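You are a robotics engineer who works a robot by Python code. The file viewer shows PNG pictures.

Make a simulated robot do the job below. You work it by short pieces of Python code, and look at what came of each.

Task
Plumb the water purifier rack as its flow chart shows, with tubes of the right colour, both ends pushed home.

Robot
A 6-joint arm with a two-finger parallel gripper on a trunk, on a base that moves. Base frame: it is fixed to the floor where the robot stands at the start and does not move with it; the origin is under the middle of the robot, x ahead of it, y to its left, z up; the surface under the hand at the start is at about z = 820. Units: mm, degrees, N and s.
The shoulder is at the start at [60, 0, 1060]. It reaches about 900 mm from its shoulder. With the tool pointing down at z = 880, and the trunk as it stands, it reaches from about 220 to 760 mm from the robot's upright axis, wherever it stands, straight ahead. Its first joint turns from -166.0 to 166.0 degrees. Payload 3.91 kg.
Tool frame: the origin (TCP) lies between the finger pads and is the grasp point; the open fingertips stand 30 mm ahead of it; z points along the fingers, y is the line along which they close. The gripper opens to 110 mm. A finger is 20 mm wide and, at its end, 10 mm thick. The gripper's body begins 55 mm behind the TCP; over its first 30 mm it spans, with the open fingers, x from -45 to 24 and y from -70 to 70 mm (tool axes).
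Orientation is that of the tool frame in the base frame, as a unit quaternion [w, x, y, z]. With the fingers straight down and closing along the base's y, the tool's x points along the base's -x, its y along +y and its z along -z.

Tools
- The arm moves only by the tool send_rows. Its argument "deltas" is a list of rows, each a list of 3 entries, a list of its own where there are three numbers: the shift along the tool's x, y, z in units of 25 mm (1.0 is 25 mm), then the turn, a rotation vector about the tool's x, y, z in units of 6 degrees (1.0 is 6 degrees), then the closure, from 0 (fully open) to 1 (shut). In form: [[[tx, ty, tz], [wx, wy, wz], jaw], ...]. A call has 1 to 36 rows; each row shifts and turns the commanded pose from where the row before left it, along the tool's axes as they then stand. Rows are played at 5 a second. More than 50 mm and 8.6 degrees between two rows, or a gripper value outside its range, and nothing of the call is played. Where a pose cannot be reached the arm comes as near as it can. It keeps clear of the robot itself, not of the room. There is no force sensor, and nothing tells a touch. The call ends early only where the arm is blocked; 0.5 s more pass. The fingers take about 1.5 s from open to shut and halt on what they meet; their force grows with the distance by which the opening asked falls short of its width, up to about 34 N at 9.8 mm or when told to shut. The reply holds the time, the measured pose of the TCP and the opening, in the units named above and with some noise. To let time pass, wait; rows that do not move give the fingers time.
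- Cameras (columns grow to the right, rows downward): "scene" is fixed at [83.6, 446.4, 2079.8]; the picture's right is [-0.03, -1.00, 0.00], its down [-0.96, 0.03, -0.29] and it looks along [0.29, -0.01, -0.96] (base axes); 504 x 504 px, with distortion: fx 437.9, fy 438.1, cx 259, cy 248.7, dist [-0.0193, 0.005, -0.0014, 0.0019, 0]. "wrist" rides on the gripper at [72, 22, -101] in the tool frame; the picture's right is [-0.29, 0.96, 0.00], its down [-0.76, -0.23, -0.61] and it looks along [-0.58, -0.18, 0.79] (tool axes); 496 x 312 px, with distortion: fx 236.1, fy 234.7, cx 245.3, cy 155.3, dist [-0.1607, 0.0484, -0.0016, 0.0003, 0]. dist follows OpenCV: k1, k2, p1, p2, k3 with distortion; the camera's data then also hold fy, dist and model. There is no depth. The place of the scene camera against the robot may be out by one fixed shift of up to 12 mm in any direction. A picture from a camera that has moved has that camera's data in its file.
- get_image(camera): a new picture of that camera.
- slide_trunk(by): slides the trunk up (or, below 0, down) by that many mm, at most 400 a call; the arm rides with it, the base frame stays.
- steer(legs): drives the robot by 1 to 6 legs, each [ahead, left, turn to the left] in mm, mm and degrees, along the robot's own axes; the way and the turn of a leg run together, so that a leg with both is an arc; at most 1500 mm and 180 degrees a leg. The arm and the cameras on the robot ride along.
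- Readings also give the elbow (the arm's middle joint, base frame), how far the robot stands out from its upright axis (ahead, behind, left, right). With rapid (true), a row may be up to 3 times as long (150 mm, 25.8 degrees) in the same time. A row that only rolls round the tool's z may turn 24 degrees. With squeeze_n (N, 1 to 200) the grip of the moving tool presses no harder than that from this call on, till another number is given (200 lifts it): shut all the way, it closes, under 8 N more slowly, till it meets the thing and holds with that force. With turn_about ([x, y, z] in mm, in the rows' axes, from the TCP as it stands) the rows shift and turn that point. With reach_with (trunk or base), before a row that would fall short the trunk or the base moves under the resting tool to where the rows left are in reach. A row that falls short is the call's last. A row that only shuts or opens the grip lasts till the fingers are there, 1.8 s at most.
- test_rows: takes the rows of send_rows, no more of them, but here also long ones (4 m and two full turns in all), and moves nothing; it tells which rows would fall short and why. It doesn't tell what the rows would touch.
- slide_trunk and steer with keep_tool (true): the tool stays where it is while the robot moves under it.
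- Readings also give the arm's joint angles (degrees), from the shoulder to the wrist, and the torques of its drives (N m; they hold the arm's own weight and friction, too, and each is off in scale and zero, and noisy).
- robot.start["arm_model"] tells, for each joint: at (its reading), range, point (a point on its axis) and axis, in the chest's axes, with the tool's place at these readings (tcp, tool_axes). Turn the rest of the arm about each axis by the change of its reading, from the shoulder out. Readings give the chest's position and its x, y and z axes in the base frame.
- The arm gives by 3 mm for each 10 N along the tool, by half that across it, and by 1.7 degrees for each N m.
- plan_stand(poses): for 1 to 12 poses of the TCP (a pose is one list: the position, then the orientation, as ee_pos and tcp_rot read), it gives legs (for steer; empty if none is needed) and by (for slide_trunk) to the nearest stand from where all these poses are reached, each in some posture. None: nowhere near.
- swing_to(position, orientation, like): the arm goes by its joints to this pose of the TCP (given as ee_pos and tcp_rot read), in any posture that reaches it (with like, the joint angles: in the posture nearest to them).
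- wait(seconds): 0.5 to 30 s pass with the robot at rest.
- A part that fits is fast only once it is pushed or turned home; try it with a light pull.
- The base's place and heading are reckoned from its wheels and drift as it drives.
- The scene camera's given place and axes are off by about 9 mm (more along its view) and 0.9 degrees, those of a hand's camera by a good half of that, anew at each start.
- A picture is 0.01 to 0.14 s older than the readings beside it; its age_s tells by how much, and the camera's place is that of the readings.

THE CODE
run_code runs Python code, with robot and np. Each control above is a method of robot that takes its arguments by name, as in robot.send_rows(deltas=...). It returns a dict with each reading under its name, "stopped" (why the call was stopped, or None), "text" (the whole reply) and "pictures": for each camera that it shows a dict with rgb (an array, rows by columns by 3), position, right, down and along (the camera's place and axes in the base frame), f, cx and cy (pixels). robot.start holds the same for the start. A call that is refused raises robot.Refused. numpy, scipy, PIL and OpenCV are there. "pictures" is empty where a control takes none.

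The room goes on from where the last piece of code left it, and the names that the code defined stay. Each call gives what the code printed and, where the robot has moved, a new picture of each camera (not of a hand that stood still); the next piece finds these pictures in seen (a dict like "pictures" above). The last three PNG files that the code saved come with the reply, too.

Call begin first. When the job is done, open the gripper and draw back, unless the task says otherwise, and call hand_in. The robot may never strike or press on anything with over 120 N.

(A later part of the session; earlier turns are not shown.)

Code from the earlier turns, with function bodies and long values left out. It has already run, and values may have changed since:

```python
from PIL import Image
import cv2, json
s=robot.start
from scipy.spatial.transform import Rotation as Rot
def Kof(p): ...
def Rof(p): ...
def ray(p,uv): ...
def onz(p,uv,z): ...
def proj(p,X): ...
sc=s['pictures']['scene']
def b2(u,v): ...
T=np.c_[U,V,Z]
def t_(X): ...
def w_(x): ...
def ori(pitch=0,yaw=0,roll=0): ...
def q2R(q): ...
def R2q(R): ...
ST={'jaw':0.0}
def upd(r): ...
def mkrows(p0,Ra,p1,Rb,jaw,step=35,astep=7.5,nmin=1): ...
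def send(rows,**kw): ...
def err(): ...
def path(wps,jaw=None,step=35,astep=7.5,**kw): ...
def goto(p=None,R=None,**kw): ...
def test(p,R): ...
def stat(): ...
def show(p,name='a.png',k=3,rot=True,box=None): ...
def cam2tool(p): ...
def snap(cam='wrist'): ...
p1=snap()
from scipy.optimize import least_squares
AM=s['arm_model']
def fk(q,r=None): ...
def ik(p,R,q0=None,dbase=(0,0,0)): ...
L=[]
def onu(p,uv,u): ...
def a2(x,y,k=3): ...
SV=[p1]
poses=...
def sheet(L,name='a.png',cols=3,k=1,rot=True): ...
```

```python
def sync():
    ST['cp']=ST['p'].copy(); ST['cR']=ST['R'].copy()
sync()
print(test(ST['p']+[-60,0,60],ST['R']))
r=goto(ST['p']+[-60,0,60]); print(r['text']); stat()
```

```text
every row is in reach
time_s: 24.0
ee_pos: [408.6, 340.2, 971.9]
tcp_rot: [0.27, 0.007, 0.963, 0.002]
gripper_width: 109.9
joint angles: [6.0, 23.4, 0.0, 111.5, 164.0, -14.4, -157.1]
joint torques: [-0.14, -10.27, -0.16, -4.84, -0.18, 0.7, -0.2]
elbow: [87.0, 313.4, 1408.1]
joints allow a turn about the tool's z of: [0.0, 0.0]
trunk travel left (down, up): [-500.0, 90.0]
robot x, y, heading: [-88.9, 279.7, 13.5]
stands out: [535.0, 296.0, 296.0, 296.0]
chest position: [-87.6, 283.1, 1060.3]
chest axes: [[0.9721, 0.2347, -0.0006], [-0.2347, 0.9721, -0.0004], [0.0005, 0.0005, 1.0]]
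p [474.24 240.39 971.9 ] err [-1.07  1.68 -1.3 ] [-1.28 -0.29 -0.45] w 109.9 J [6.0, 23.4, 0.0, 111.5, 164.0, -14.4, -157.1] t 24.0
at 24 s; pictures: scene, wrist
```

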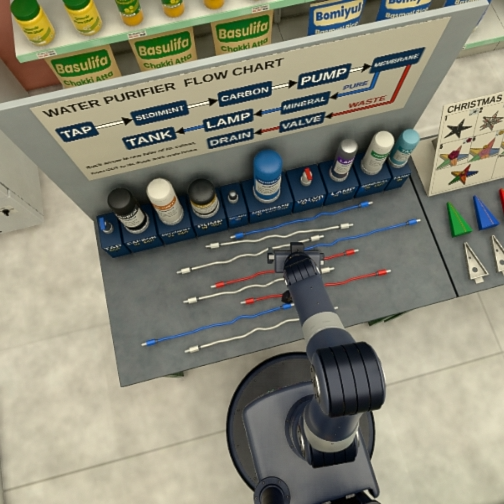

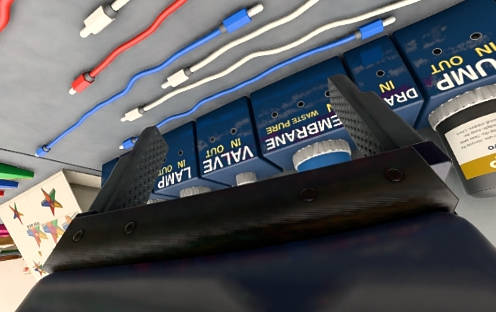

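```python
def swing(p,R,like):
    r=upd(robot.swing_to(position=list(map(float,w_(p))),orientation=R2q(T@R),like=list(map(float,like))))
    ST['cp']=np.array(p,float);ST['cR']=R.copy(); return r
q,c=ik(np.array([430,280,1060]),ori(10),[0,20,0,100,0,40,0]);print(q,c)
r=swing([430,280,1060],ori(10),q); print(r['text']); stat()
r=upd(robot.slide_trunk(by=-90)); print(r['text']); ST['cp']=ST['cp']+[0,0,-90]; stat()
class Short(Exception): pass
def send(rows,tol=6,**kw):
    for i in range(0,len(rows),36):
        r=upd(robot.send_rows(deltas=rows[i:i+36],**kw))
        head=r['text'].split('time_s')[0].strip()
        if r['stopped'] or head:
            print('NOTE',r['stopped'],'|',head)
        if r['stopped']:
            sync(); raise Short(r['stopped'])
    e=err()
    if np.linalg.norm(e[0])>tol or np.linalg.norm(e[1])>4:
        print(r['text']); stat(); sync(); raise Short('off')
    return r
```

```text
[ 3. 14. -0. 99.  1. 57. -3.] 0.0
time_s: 28.5
ee_pos: [357.0, 368.4, 1059.9]
tcp_rot: [0.086, -0.112, 0.99, 0.011]
gripper_width: 109.9
joint angles: [3.4, 13.9, 0.0, 99.0, 0.7, 57.2, -3.2]
joint torques: [0.17, -8.54, -0.06, -5.77, -0.08, -0.03, -0.21]
elbow: [26.5, 303.8, 1422.9]
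trunk travel left (down, up): [-500.0, 90.0]
robot x, y, heading: [-88.9, 279.7, 13.5]
stands out: [486.0, 296.0, 296.0, 296.0]
chest position: [-87.8, 283.1, 1060.3]
chest axes: [[0.9721, 0.2347, -0.0004], [-0.2347, 0.9721, -0.0004], [0.0003, 0.0005, 1.0]]
p [ 430.24  279.4  1059.9 ] err [ 0.24 -0.6  -0.1 ] [0.14 0.05 0.02] w 109.9 J [3.4, 13.9, 0.0, 99.0, 0.7, 57.2, -3.2] t 28.5
time_s: 30.2
ee_pos: [356.2, 368.2, 970.9]
tcp_rot: [0.086, -0.112, 0.99, 0.011]
gripper_width: 109.9
joint angles: [3.5, 14.0, 0.0, 99.1, 0.8, 57.0, -3.3]
joint torques: [0.16, -8.16, -0.14, -5.83, -0.03, -0.17, -0.27]
elbow: [28.8, 307.9, 1331.0]
trunk travel left (down, up): [-410.0, 180.0]
robot x, y, heading: [-88.9, 279.7, 13.5]
stands out: [486.0, 296.0, 296.0, 296.0]
chest position: [-86.3, 283.2, 971.3]
chest axes: [[0.9721, 0.2347, -0.0004], [-0.2347, 0.9721, -0.0004], [0.0003, 0.0005, 1.0]]
p [429.41 279.39 970.9 ] err [-0.59 -0.61  0.9 ] [0.14 0.05 0.02] w 109.9 J [3.5, 14.0, 0.0, 99.1, 0.8, 57.0, -3.3] t 30.2
at 30 s; pictures: scene, wrist
```

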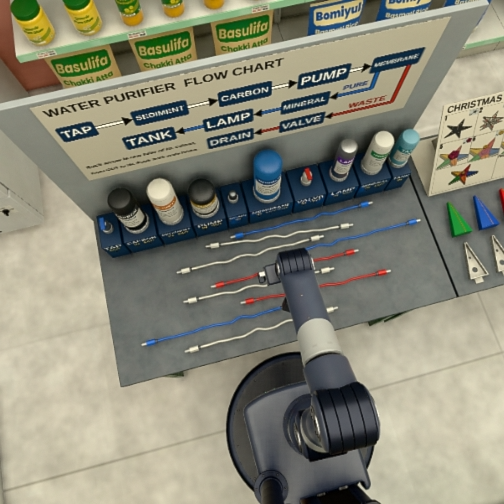

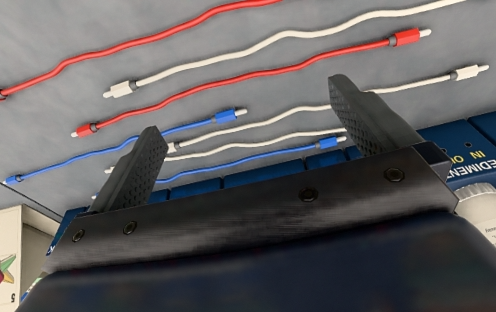

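```python
SV2=[]
poses=[([560,300,915],ori(22)),([560,450,910],ori(22,0)),([560,560,915],ori(20,20)),([565,690,910],ori(22,0)),([560,640,915],ori(20,-25)),([585,470,900],ori(15,-20)),([585,280,900],ori(15,0)),([560,150,910],ori(20,25)),([565,30,910],ori(22,0)),([570,-110,910],ori(22,-10)),([560,-60,920],ori(22,25)),([540,100,915],ori(22,-25))]
for P,R in poses:
    goto(P,R); upd(robot.wait(seconds=0.5)); stat(); SV2.append(snap())
sheet(SV2)
```

```text
p [561.23 300.39 914.1 ] err [ 1.23  0.39 -0.9 ] [-0.06  0.07  0.08] w 109.9 J [0.2, 32.1, 0.0, 87.2, -0.2, 38.7, 0.6] t 32.1
p [559.77 449.89 910.  ] err [-0.23 -0.11  0.  ] [-0.17  0.08  0.06] w 109.9 J [-18.3, 35.7, 0.0, 82.1, -10.5, 41.8, 25.4] t 34.0
p [560.52 561.13 913.9 ] err [ 0.52  1.13 -1.1 ] [-0.08  0.09 -0.38] w 109.9 J [-27.2, 41.1, 0.0, 71.6, -3.7, 47.6, 10.2] t 36.0
p [564.89 691.75 910.2 ] err [-0.11  1.75  0.2 ] [-0.1   0.32 -0.17] w 109.9 J [-40.5, 54.4, 0.0, 48.9, -16.4, 61.1, 47.3] t 37.8
p [561.3  639.33 915.3 ] err [ 1.3  -0.67  0.3 ] [-0.03 -0.15  0.09] w 109.9 J [-38.4, 52.3, 0.0, 51.4, -19.5, 68.2, 70.0] t 39.4
p [584.25 469.   898.9 ] err [-0.75 -1.   -1.1 ] [-0.12 -0.06 -0.09] w 109.9 J [-20.4, 43.9, 0.0, 68.4, -11.8, 56.8, 46.8] t 41.4
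p [584.03 279.47 901.4 ] err [-0.97 -0.53  1.4 ] [-0.16  0.1  -0.18] w 109.9 J [2.5, 38.6, 0.0, 77.4, 0.3, 49.0, -1.9] t 44.0
p [560.01 149.96 912.1 ] err [ 0.01 -0.04  2.1 ] [ 0.18 -0.19  0.16] w 109.9 J [21.8, 37.8, 0.0, 77.8, 18.7, 51.6, -56.2] t 45.8
p [565.1   31.54 911.6 ] err [0.1  1.54 1.6 ] [ 0.26 -0.08  0.14] w 109.9 J [31.2, 42.5, 0.0, 70.3, 14.8, 48.9, -38.5] t 47.6
p [ 570.16 -107.19  909.2 ] err [ 0.16  2.81 -0.8 ] [0.17 0.3  0.16] w 109.9 J [41.2, 54.7, 0.0, 48.3, 12.8, 58.7, -35.6] t 50.2
p [558.2  -59.52 920.4 ] err [-1.8   0.48  0.4 ] [-0.19 -0.18 -0.16] w 109.9 J [41.4, 52.9, 0.0, 49.9, 21.4, 68.9, -71.9] t 52.8
p [541.39  99.55 916.  ] err [ 1.39 -0.45  1.  ] [-0.26 -0.06  0.01] w 109.9 J [21.5, 34.1, 0.0, 83.9, -2.5, 40.0, 5.7] t 55.2
at 55 s; pictures: scene, wrist, a.png
```

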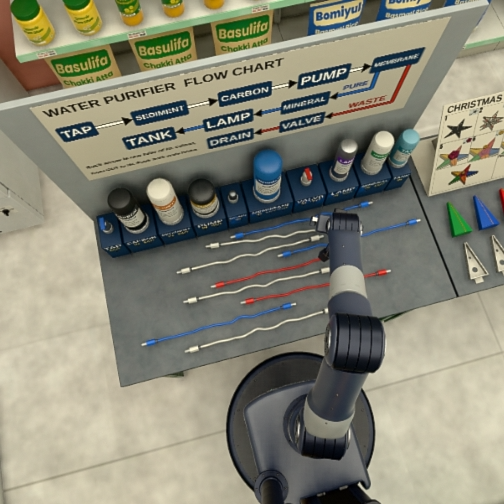

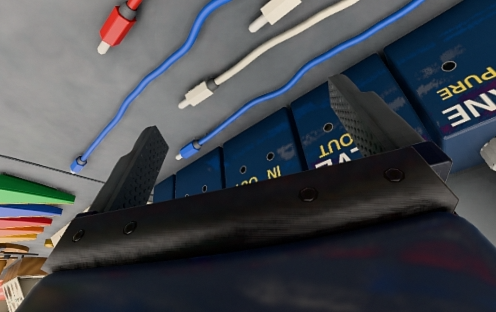

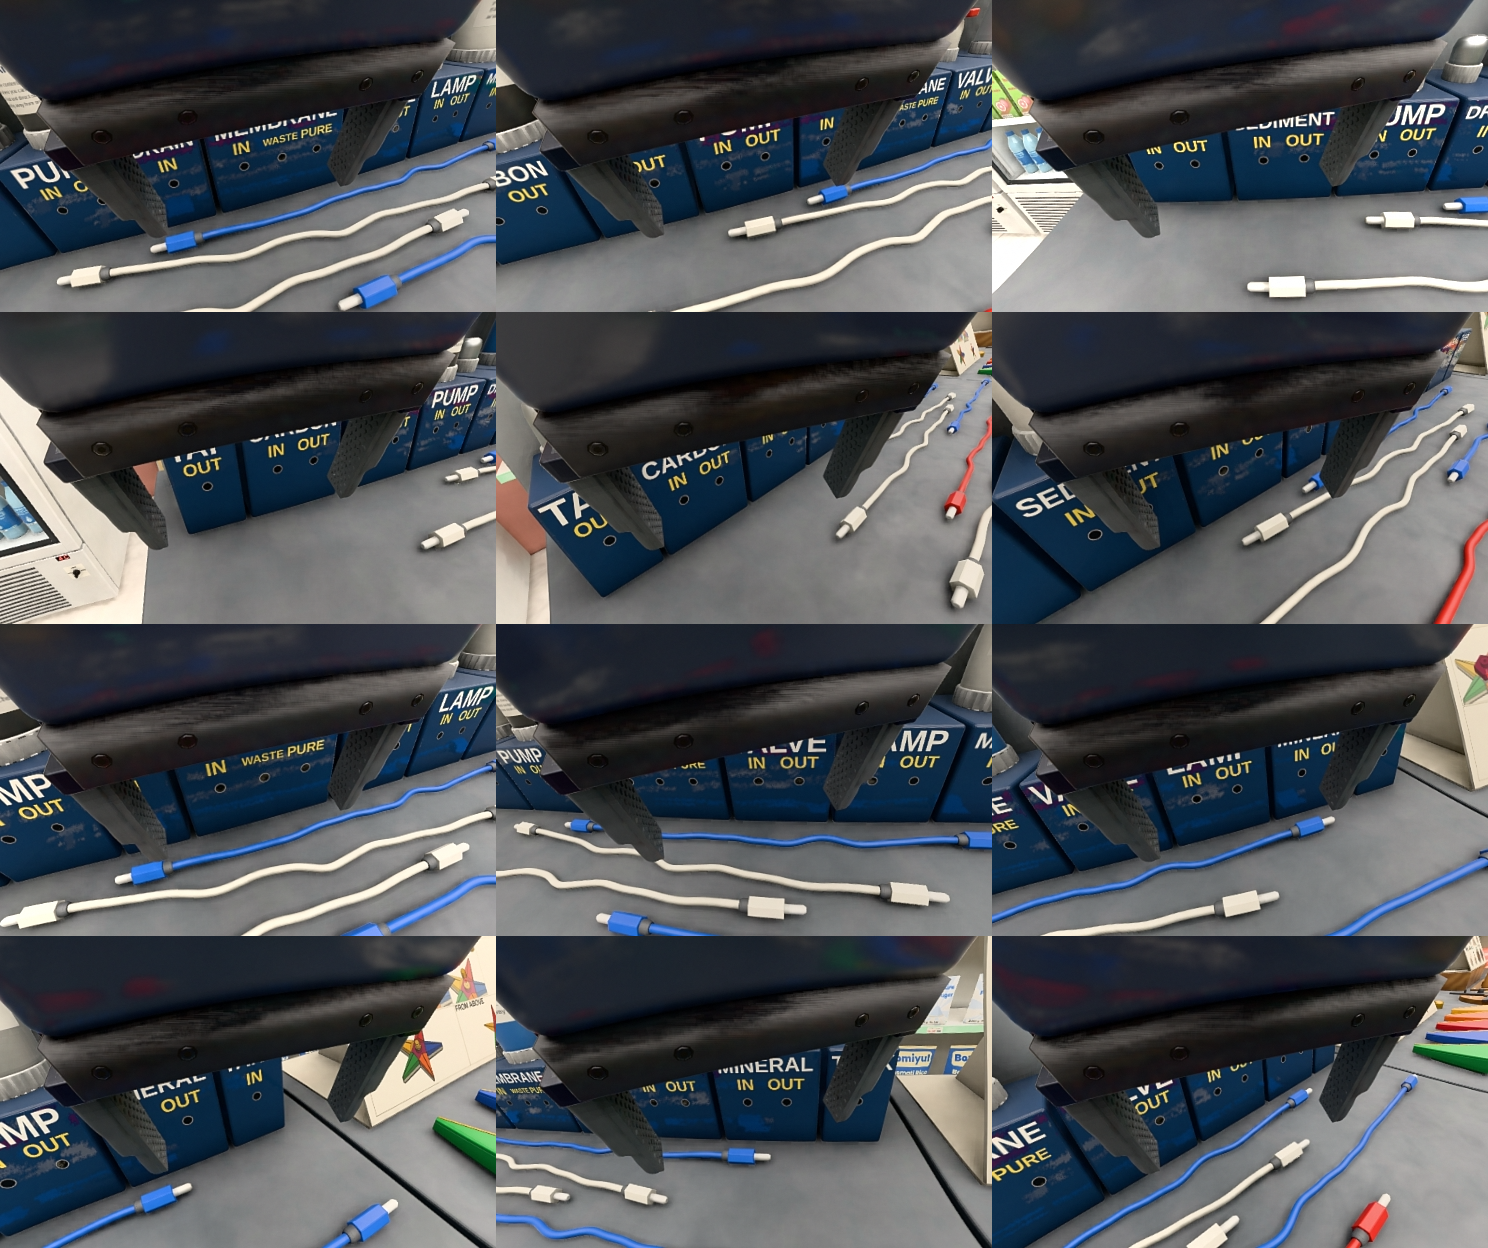

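```python
HE={'d':np.zeros(6)}
CAMN=np.array([72,22,-101.])
def cam(p,d=None):
    d=HE['d'] if d is None else d
    o=t_(p['position']);R=T.T@Rof(p)
    return o+R@d[:3], R@Rot.from_rotvec(np.radians(d[3:])).as_matrix()
def pj(p,X,d=None):
    o,R=cam(p,d); c=(np.array(X,float).reshape(-1,3)-o)@R
    x=c[:,0]/c[:,2];y=c[:,1]/c[:,2];k1,k2,p1_,p2_,k3=p['dist'];r2=x*x+y*y
    f=1+k1*r2+k2*r2*r2
    xd=x*f+2*p1_*x*y+p2_*(r2+2*x*x); yd=y*f+p1_*(r2+2*y*y)+2*p2_*x*y
    uv=np.c_[xd*p['f']+p['cx'],yd*p['fy']+p['cy']]; uv[c[:,2]<5]=-1e4
    return uv
def ry(p,uv):
    o,R=cam(p); n=cv2.undistortPointsIter(np.array(uv,float).reshape(-1,1,2),Kof(p),np.array(p['dist'],float),None,None,(3,60,1e-9)).reshape(-1,2)
    d=np.c_[n,np.ones(len(n))]@R.T; return o,d/np.linalg.norm(d,axis=1,keepdims=True)
def hit(p,uv,ax,val):
    o,d=ry(p,uv); return np.squeeze(o+d*((val-o[ax])/d[:,ax])[:,None])
def ortho(p,c,ex,ey,w,h,res=0.25):
    xs=(np.arange(int(w/res))-int(w/res)/2+.5)*res; ys=(np.arange(int(h/res))-int(h/res)/2+.5)*res
    X=np.array(c,float)+xs[None,:,None]*np.array(ex,float)+ys[:,None,None]*np.array(ey,float)
    uv=pj(p,X.reshape(-1,3)).reshape(len(ys),len(xs),2).astype(np.float32)
    return cv2.remap(p['rgb'],uv[...,0],uv[...,1],cv2.INTER_CUBIC),X
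names=['TAP_O','CAR_I','CAR_O','SED_I','SED_O','PUM_I','PUM_O','DRA_I','MEM_I','MEM_W','MEM_P','VAL_I','VAL_O','LAM_I','LAM_O','MIN_I','MIN_O','TAN_I']
PT={n:np.array([631,v,861.5]) for n,v in zip(names,[715,652.5,616.5,554,518,455,419,356,293.5,257.5,221.5,159,123,60.5,24.5,-38,-74,-136.5])}
def ringT(r=3.7,res=.25,S=14,sig=.6):
    n=int(S/res);g=(np.arange(n)-n/2+.5)*res;d=np.hypot(g[:,None],g[None])
    t=np.where(d<r-.5,0,np.where(d<r+.5,1,.3)).astype(np.float32)
    return cv2.GaussianBlur(t,(0,0),sig/res)
def findport(p,X,W=30,r=3.7):
    uv=pj(p,X)[0]
    if not(8<uv[0]<488 and 8<uv[1]<304): return None
    im,G=ortho(p,X,[0,-1,0],[0,0,-1],W,W)
    g=im.astype(np.float32).mean(2);t=ringT(r)
    m=cv2.matchTemplate(g,t,cv2.TM_CCOEFF_NORMED);_,sc_,_,(x,y)=cv2.minMaxLoc(m)
    n=t.shape[0];Xf=(G[y+n//2,x+n//2]+G[y+n//2-1,x+n//2-1])/2
    return pj(p,Xf)[0],sc_,Xf,im
ALL=SV+SV2
obs=[];pats=[]
for i,p in enumerate(ALL):
    for n in names:
        if np.linalg.norm(cam(p)[0]-PT[n])>330: continue
        f=findport(p,PT[n])
        if f and f[1]>0.62: obs.append((i,n,f[0],f[1])); pats.append(f[3])
print(len(obs),np.round([o[3] for o in obs],2))
sheet(pats,cols=14,rot=False)
```

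```text
121 [0.87 0.84 0.84 0.92 0.8  0.92 0.87 0.83 0.87 0.89 0.9  0.89 0.85 0.83 0.87 0.85 0.87 0.92 0.86 0.79 0.89 0.9  0.83 0.94 0.84 0.84 0.9  0.92 0.9  0.88 0.86
 0.91 0.81 0.89 0.81 0.8  0.9  0.81 0.88 0.87 0.85 0.87 0.87 0.81 0.86 0.87 0.65 0.84 0.75 0.85 0.81 0.91 0.78 0.84 0.9  0.79 0.86 0.83 0.86 0.88 0.83 0.89
 0.88 0.63 0.84 0.8  0.79 0.85 0.83 0.86 0.81 0.87 0.83 0.91 0.9  0.79 0.89 0.86 0.85 0.87 0.83 0.73 0.77 0.82 0.86 0.89 0.85 0.79 0.8  0.85 0.73 0.77 0.84
 0.77 0.82 0.87 0.9  0.89 0.85 0.83 0.69 0.92 0.85 0.79 0.85 0.84 0.94 0.63 0.68 0.68 0.9  0.95 0.88 0.66 0.9  0.88 0.78 0.85 0.9  0.92 0.82]
at 55 s; pictures: a.png
```

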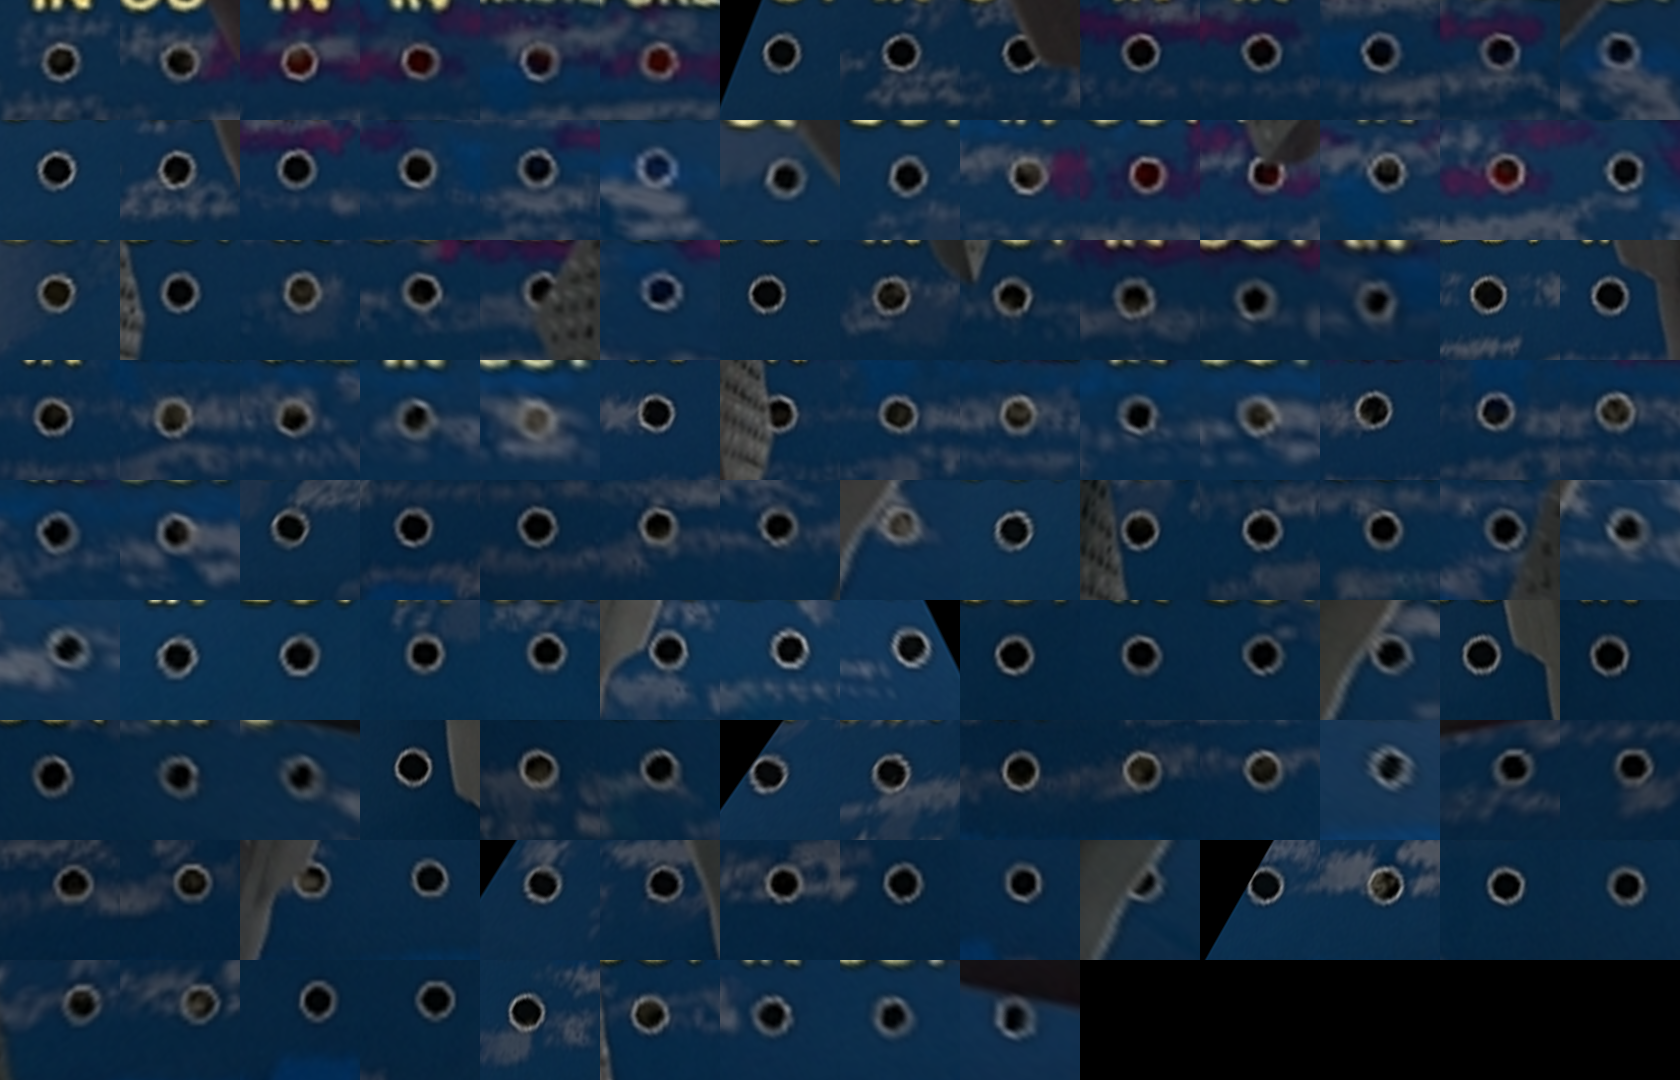

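```python
def bundle(obs,ALL,per=True,extra=None):
    ids=sorted(set(o[0] for o in obs)); ix={i:k for k,i in enumerate(ids)}
    v0=np.array([PT[n][1] for n in names])
    def unpack(x):
        d=x[:6];u0,us,z0,zs=x[6:10];v=x[10:28]
        P={n:np.array([u0+us*(v[k]-290)/1000,v[k],z0+zs*(v[k]-290)/1000]) for k,n in enumerate(names)}
        return d,P,x[28:].reshape(-1,6)
    by={i:[o for o in obs if o[0]==i] for i in ids}
    def f(x):
        d,P,E=unpack(x);res=[]
        for i in ids:
            uv=pj(ALL[i],[P[o[1]] for o in by[i]],d+(E[ix[i]] if per else 0))
            res.append(((uv-np.array([o[2] for o in by[i]]))/0.3).ravel())
        res+= [d[:3]/4,d[3:]/0.6,(E/np.array([.25,.25,.25,.08,.08,.08])).ravel()]
        if extra: res.append(extra(d))
        return np.concatenate(res)
    x0=np.r_[HE['d'],631,0,863,0,v0,np.zeros(6*len(ids))]
    o=least_squares(f,x0,loss='soft_l1',f_scale=1.5)
    d,P,E=unpack(o.x); cov=np.linalg.inv(o.jac.T@o.jac)
    print('d',d,'sd',np.sqrt(np.diag(cov))[:10],'line',o.x[6:10]); print('rms px',np.sqrt(np.mean(o.fun[:2*len(obs)]**2))*.3,'E sd',E.std(0))
    return d,P,E
good=[o for o in obs if o[3]>0.76]
d,P,E=bundle(good,ALL)
print(np.array([P[n] for n in names])); print(np.diff([P[n][1] for n in names]))
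d2,P2,E2=bundle([o for o in good if o[0]>=9],ALL)
d2,P2,E2=bundle([o for o in good if o[0]<9],ALL)
```

```text
d [ 2.65  2.66  1.54 -0.89  0.41  0.15] sd [0.42 0.63 0.48 0.12 0.06 0.05 0.35 0.85 0.68 0.68] line [635.49  -5.27 869.23   0.63]
rms px 0.12065532138486915 E sd [0.13 0.22 0.21 0.09 0.07 0.03]
[[ 633.24  718.55  869.5 ]
 [ 633.57  655.47  869.46]
 [ 633.76  619.51  869.43]
 [ 634.09  556.25  869.39]
 [ 634.28  520.26  869.37]
 [ 634.61  457.34  869.33]
 [ 634.8   421.26  869.31]
 [ 635.13  358.38  869.27]
 [ 635.47  295.5   869.23]
 [ 635.65  259.55  869.21]
 [ 635.84  223.5   869.19]
 [ 636.18  160.68  869.15]
 [ 636.37  124.66  869.12]
 [ 636.7    61.61  869.08]
 [ 636.89   25.76  869.06]
 [ 637.22  -37.45  869.02]
 [ 637.41  -73.66  869.  ]
 [ 637.74 -136.96  868.96]]
[-63.08 -35.96 -63.26 -35.99 -62.92 -36.08 -62.88 -62.89 -35.95 -36.05 -62.82 -36.02 -63.05 -35.85 -63.21 -36.21 -63.29]
d [ 2.71  3.2   1.43 -0.83  0.36  0.11] sd [0.59 2.33 1.57 0.16 0.07 0.05 0.46 1.02 2.77 0.8 ] line [635.49  -5.6  869.54   0.43]
rms px 0.11163206909261467 E sd [0.13 0.25 0.13 0.1  0.07 0.03]
Traceback (most recent call last):
  File "code14", line 27, in <module>
    d2,P2,E2=bundle([o for o in good if o[0]<9],ALL)
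             ~~~~~~^^^^^^^^^^^^^^^^^^^^^^^^^^^^^^^^^
  File "code14", line 20, in bundle
    d,P,E=unpack(o.x); cov=np.linalg.inv(o.jac.T@o.jac)
                           ~~~~~~~~~~~~~^^^^^^^^^^^^^^^
numpy.linalg.LinAlgError: Singular matrix
at 55 s; pictures: none, as the robot has not moved
```

```python
HE['d']=d; PT=P
PV=[]
# W2 left plug (tip toward +v) near (540,560)
for Pp,R in [([520,480,900],ori(10,30)),([545,560,890],ori(15,90)),([545,590,875],ori(15,90)),([555,560,880],ori(15,20))]:
    goto(Pp,R); upd(robot.wait(seconds=0.5)); stat(); PV.append(snap())
sheet(PV,cols=2,k=2)
sheet([ortho(p,[540,555,828],[0,-1,0],[-1,0,0],80,50,.125)[0] for p in PV],'b.png',cols=2,rot=False)
```

```text
p [519.25 479.48 902.7 ] err [-0.75 -0.52  2.7 ] [-0.03  0.24  0.09] w 109.9 J [-19.5, 36.5, 0.0, 80.0, 2.2, 53.9, -10.9] t 58.4
p [545.24 560.73 889.3 ] err [ 0.24  0.73 -0.7 ] [-0.21 -0.08 -0.3 ] w 109.9 J [-22.0, 47.2, 0.0, 64.5, 15.2, 63.1, -73.4] t 61.7
p [544.31 589.36 874.9 ] err [-0.69 -0.64 -0.1 ] [-0.2  -0.09 -0.21] w 109.9 J [-24.7, 49.8, 0.0, 62.5, 15.1, 61.8, -70.8] t 62.9
p [555.88 560.14 880.  ] err [0.88 0.14 0.  ] [-0.11  0.13 -0.1 ] w 109.9 J [-27.0, 45.0, 0.0, 70.4, -2.6, 49.8, 9.1] t 65.8
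at 66 s; pictures: scene, wrist, a.png, b.png
```

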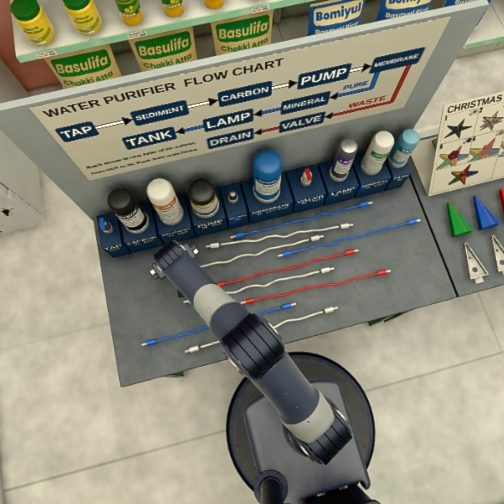

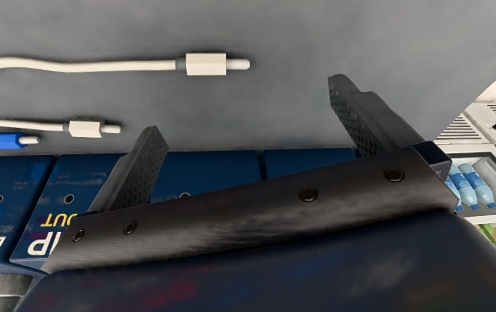

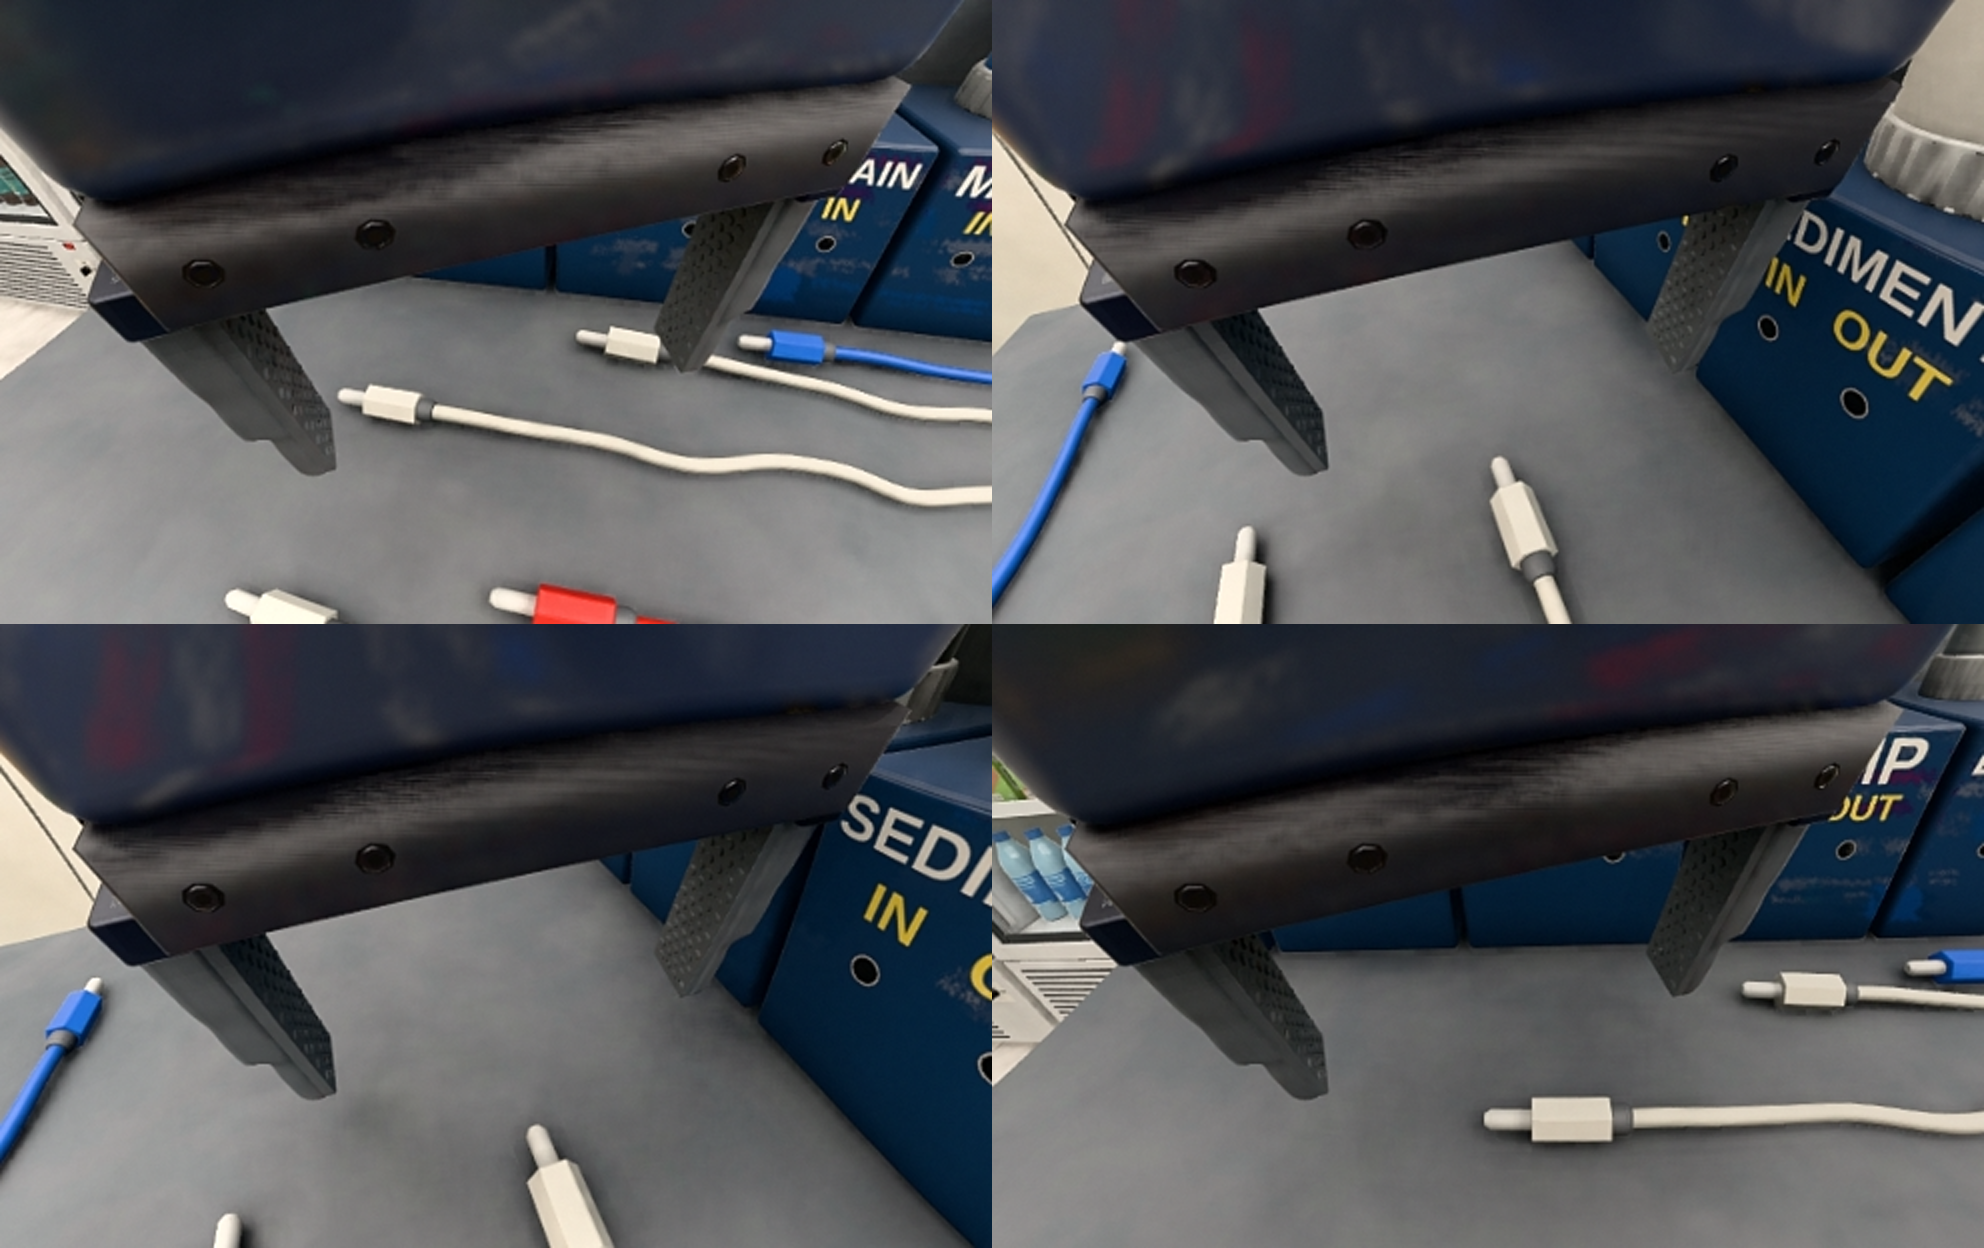

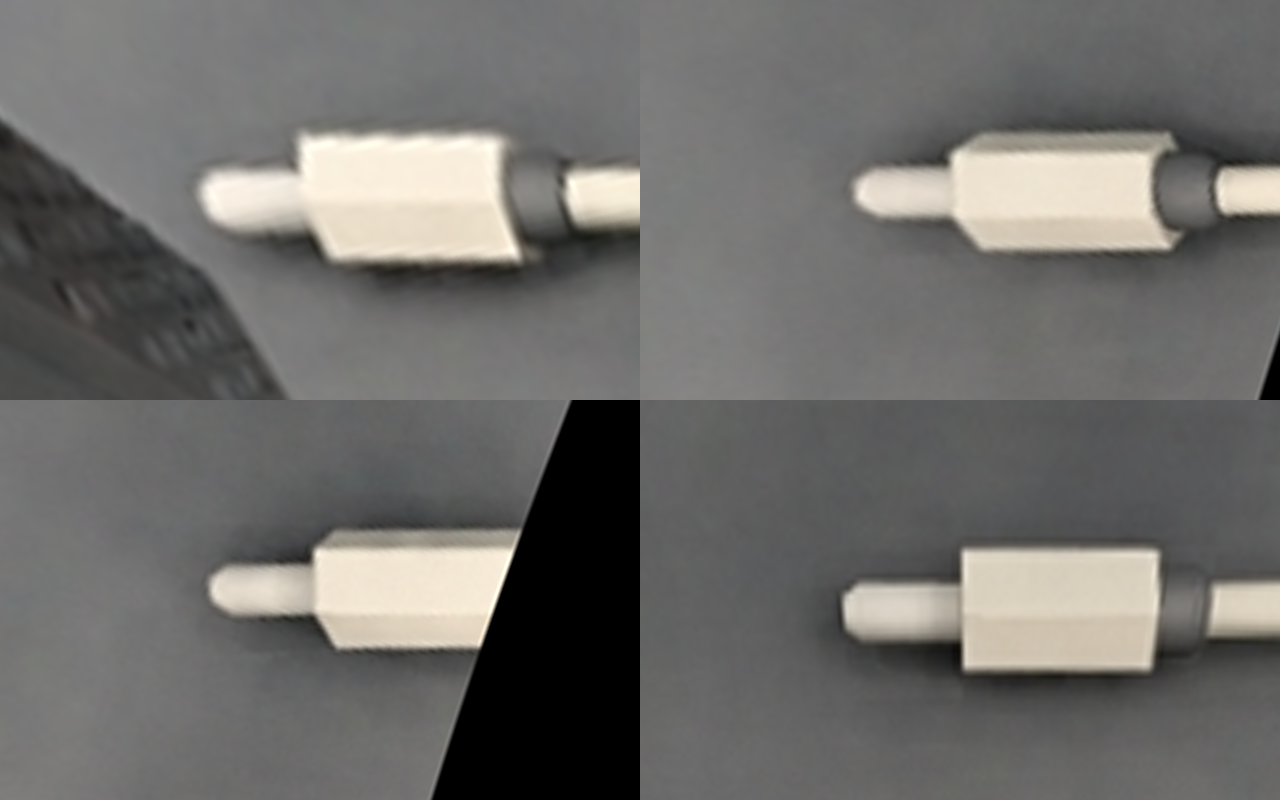

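```python
def tri(rays):
    A=np.zeros((3,3));b=np.zeros(3)
    for o,dd in rays:
        M=np.eye(3)-np.outer(dd,dd);A+=M;b+=M@o
    X=np.linalg.solve(A,b); return X,[round(float(np.linalg.norm(np.cross(X-o,dd))),2) for o,dd in rays]
def oray(i,x,y):
    x-=640*(i%2);y-=400*(i//2)
    X=np.array([540-(y-200)*.125,555-(x-320)*.125,828]);o=cam(PV[i])[0];dd=X-o;return o,dd/np.linalg.norm(dd)
for n,L in dict(topFarFront=[(0,299,134),(1,952,153),(2,315,548),(3,963,548)],topNearFront=[(0,303,199),(1,952,207),(2,315,603),(3,963,616)],sideNearFront=[(0,327,260),(1,978,249),(2,337,647),(3,963,671)],topFarBack=[(0,503,137),(1,1156,153),(3,1159,548)],topNearBack=[(0,503,203),(1,1151,207),(3,1157,616)],sideNearBack=[(0,520,261),(1,1171,250),(3,1152,671)],tip=[(0,197,195),(1,851,191),(2,208,590),(3,842,612)]).items():
    print(n,*tri([oray(*l) for l in L]))
# fingers in tool frame
p=PV[2]
def toolpose(p):
    # tool pose that goes with the picture's own camera data
    Rn=np.array([[-0.2892,0.9573,0.0005],[-0.7605,-0.2294,-0.6075],[-0.5814,-0.176,0.7944]]).T
    return None
o,Rc=cam(p); print('cam in tool',p['tR'].T@(o-p['tp']), 'nominal',p['tR'].T@(t_(p['position'])-p['tp']))
print(np.mean([q['tR'].T@(t_(q['position'])-q['tp']) for q in SV2+PV],0),np.std([q['tR'].T@(t_(q['position'])-q['tp']) for q in SV2+PV],0))
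ims=[]
for y in (-55,55):
    im,G=ortho(p,p['tp']+p['tR']@[0,y,5],p['tR']@[1,0,0],p['tR']@[0,0,1],60,80,.125)
    im=im.copy()
    for x in (-10,0,10): cv2.line(im,(int(240+x*8),0),(int(240+x*8),640),(255,0,0),1)
    for z in (0,20,30): cv2.line(im,(0,int(320+(z-5)*8)),(480,int(320+(z-5)*8)),(255,0,0),1)
    ims.append(im)
sheet(ims,cols=2,rot=False)
```

```text
topFarFront [545.52 554.71 830.84] [1.08, 0.39, 0.54, 0.75]
topNearFront [538.76 555.24 829.2 ] [1.02, 0.22, 0.7, 1.42]
sideNearFront [534.08 555.   824.36] [1.09, 0.15, 0.69, 0.92]
topFarBack [545.6  530.35 830.16] [0.88, 0.72, 0.44]
topNearBack [538.44 530.88 829.02] [0.78, 0.59, 0.99]
sideNearBack [533.77 530.6  824.6 ] [0.9, 0.59, 0.73]
tip [541.26 570.58 825.63] [1.24, 0.32, 0.46, 1.23]
cam in tool [  67.67   23.38 -101.5 ] nominal [  71.36   21.73 -101.11]
[  71.95   22.29 -101.05] [1.09 0.72 0.71]
at 66 s; pictures: a.png
```

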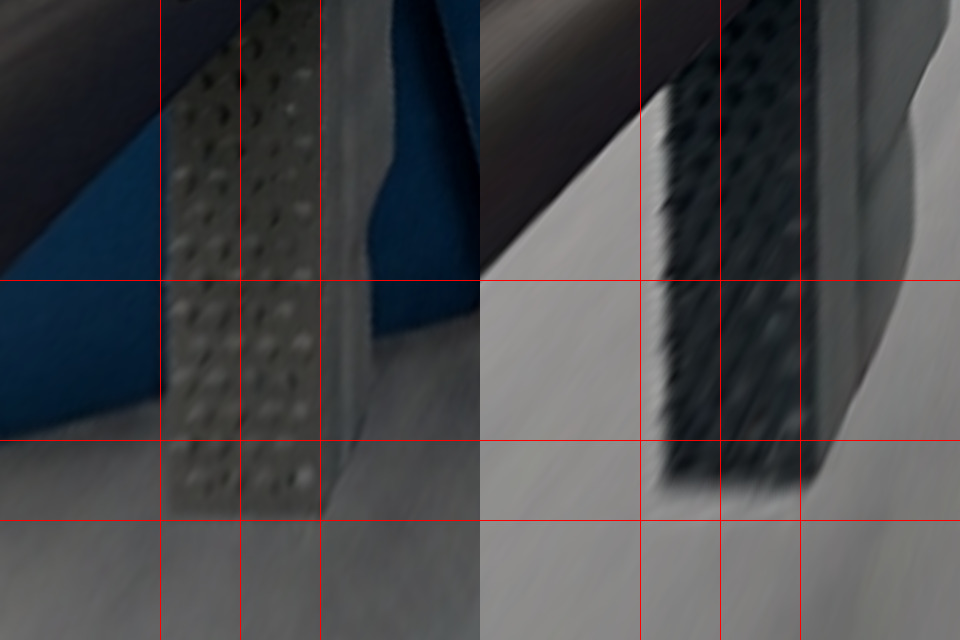

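```python
Ms=[q['tR'].T@T.T@Rof(q) for q in SV2+PV+SV]
RM=Rot.from_matrix(Ms).mean().as_matrix(); print(np.round(RM.T,4).tolist())
PM=np.array([72,22,-101.])
print(np.mean([q['tR'].T@(t_(q['position'])-q['tp']) for q in SV2+PV+SV],0))
def tool(p):
    R=T.T@Rof(p)@RM.T; return t_(p['position'])-R@PM,R
cm=[([560,300,915],ori(22)),([560,450,910],ori(22,0)),([560,560,915],ori(20,20)),([565,690,910],ori(22,0)),([560,640,915],ori(20,-25)),([585,470,900],ori(15,-20)),([585,280,900],ori(15,0)),([560,150,910],ori(20,25)),([565,30,910],ori(22,0)),([570,-110,910],ori(22,-10)),([560,-60,920],ori(22,25)),([540,100,915],ori(22,-25)),([520,480,900],ori(10,30)),([545,560,890],ori(15,90)),([545,590,875],ori(15,90)),([555,560,880],ori(15,20))]
for q,(Pp,R) in zip(SV2+PV,cm):
    a,b=tool(q); print(a-Pp,np.degrees(Rot.from_matrix(b@R.T).as_rotvec()),'| reading',q['tp']-Pp)
def fingerview(p,d=None):
    tp,tR=tool(p); ims=[]
    for y in (-p['w']/2,p['w']/2):
        im,G=ortho(p,tp+tR@[0,y,5],tR@[1,0,0],tR@[0,0,1],60,80,.125)
        im=np.clip(im.astype(float)*1.6,0,255).astype(np.uint8)
        for x in (-10,0,10): cv2.line(im,(int(240+x*8),0),(int(240+x*8),640),(255,0,0),1)
        for z in (0,20,30): cv2.line(im,(0,int(320+(z-5)*8)),(480,int(320+(z-5)*8)),(255,0,0),1)
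        ims.append(im)
    return ims
sheet(fingerview(PV[1])+fingerview(PV[3]),cols=4,rot=False)
```

```text
[[-0.2904, 0.9569, 0.0003], [-0.7601, -0.2305, -0.6075], [-0.5813, -0.1766, 0.7943]]
[  72.05   22.44 -101.28]
[1.79 2.07 0.09] [0.01 0.07 0.2 ] | reading [ 1.23  0.39 -0.9 ]
[1.39 0.21 0.45] [-0.02  0.05  0.11] | reading [-0.23 -0.11  0.  ]
[-0.43  2.08 -0.66] [-0.02  0.15 -0.27] | reading [ 0.52  1.13 -1.1 ]
[0.2  1.51 0.08] [-0.17  0.23 -0.12] | reading [-0.11  1.75  0.2 ]
[-0.42  0.18  1.31] [-0.09 -0.2   0.2 ] | reading [ 1.3  -0.67  0.3 ]
[-1.48 -1.18 -0.03] [-0.04  0.03 -0.13] | reading [-0.75 -1.   -1.1 ]
[-1.59  0.24  1.  ] [-0.27  0.11 -0.12] | reading [-0.97 -0.53  1.4 ]
[0.13 0.31 1.97] [ 0.18 -0.21  0.16] | reading [ 0.01 -0.04  2.1 ]
[0.98 2.04 1.75] [ 0.14 -0.1  -0.06] | reading [0.1  1.54 1.6 ]
[-0.32  2.22 -0.17] [0.08 0.2  0.14] | reading [ 0.16  2.81 -0.8 ]
[-0.44  1.47 -0.1 ] [-0.11 -0.07 -0.19] | reading [-1.8   0.48  0.4 ]
[-0.21  0.75 -0.72] [-0.15 -0.12  0.06] | reading [ 1.39 -0.45  1.  ]
[-0.92  1.3   2.72] [-0.09  0.32 -0.01] | reading [-0.75 -0.52  2.7 ]
[ 1.14  1.66 -1.16] [-0.23 -0.15 -0.24] | reading [ 0.24  0.73 -0.7 ]
[-0.12 -0.12  0.18] [-0.23 -0.22 -0.29] | reading [-0.69 -0.64 -0.1 ]
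[-0.08  0.2  -0.68] [-0.04  0.09 -0.1 ] | reading [0.88 0.14 0.  ]
at 66 s; pictures: a.png
```

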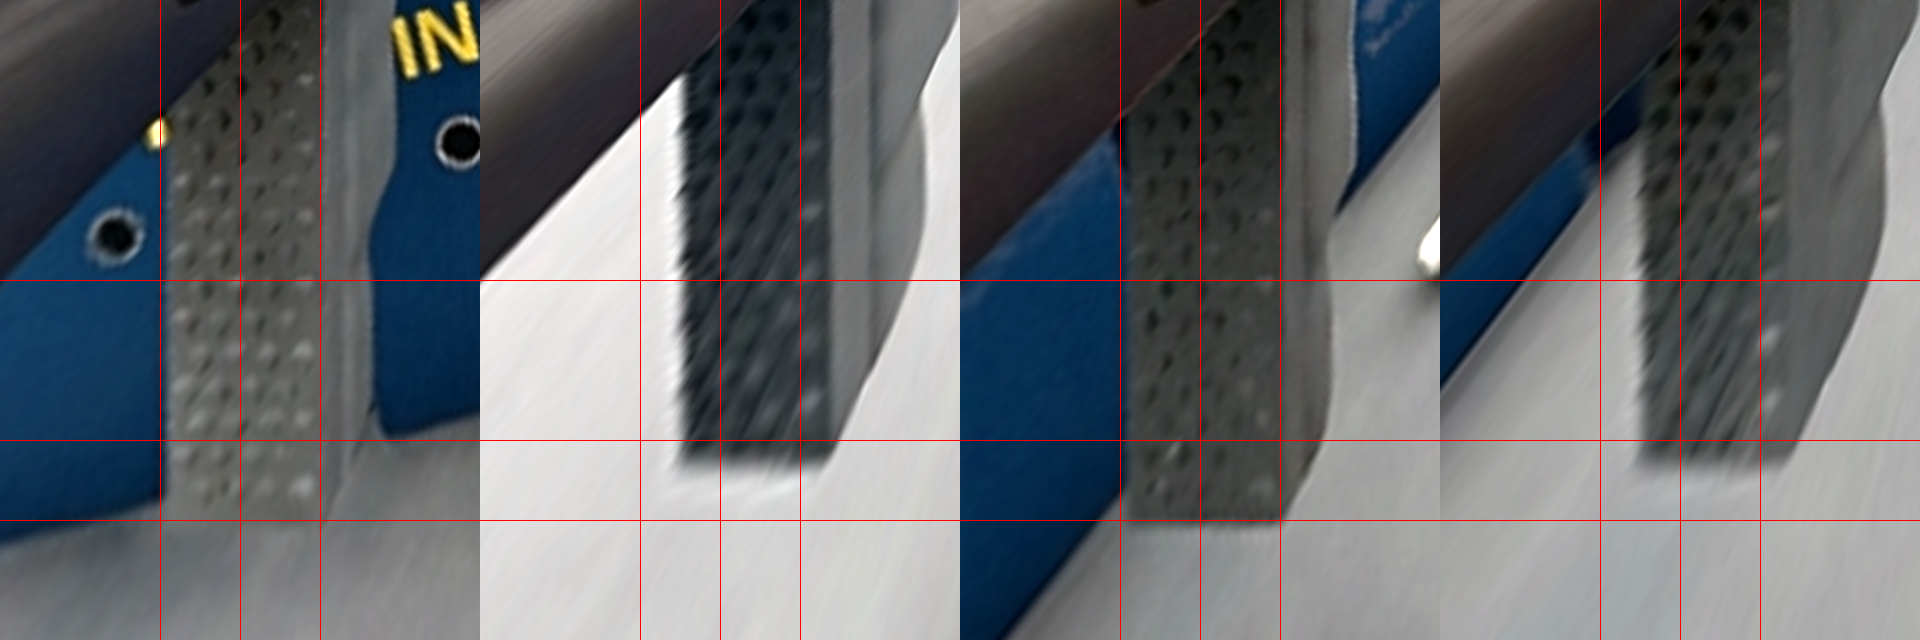

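```python
def jaw(j,n=1,**kw):
    ST['jaw']=j; return send([[[0,0,0],[0,0,0],float(j)]]*n,**kw)
def J(w): return 1-w/110.
goto([470,690,900],ori(0,20))
FV=[]
for w in (110,70,40,20,0):
    jaw(J(w)); upd(robot.wait(seconds=0.7)); FV.append(snap()); print(ST['w'])
jaw(J(40))
def crop(p,c,h=30,k=8,gain=1.4):
    x,y=int(round(c[0])),int(round(c[1]));im=cv2.copyMakeBorder(p['rgb'],h,h,h,h,cv2.BORDER_CONSTANT)[y:y+2*h,x:x+2*h]
    im=cv2.resize(im,None,fx=k,fy=k,interpolation=cv2.INTER_CUBIC); return np.clip(im*gain,0,255).astype(np.uint8),(x-h,y-h)
ims=[];FO=[]
for sg in (-1,1):
  for p in FV:
    tp,tR=tool(p); c=pj(p,tp+tR@[0,sg*p['w']/2,30])[0]; im,o=crop(p,c,20,9); 
    for x in (-10,10):
        uv=(pj(p,tp+tR@[x,sg*p['w']/2,30])[0]-o+.5)*9; cv2.circle(im,tuple(int(a) for a in uv),3,(255,0,0),-1)
    ims.append(im);FO.append(o)
sheet(ims,cols=5,rot=False);print(FO)
```

```text
109.9
69.9
39.8
19.9
0.0
[(142, 118), (169, 110), (190, 104), (204, 100), (219, 96), (306, 74), (274, 82), (250, 88), (234, 92), (219, 96)]
at 75 s; pictures: scene, wrist, a.png
```

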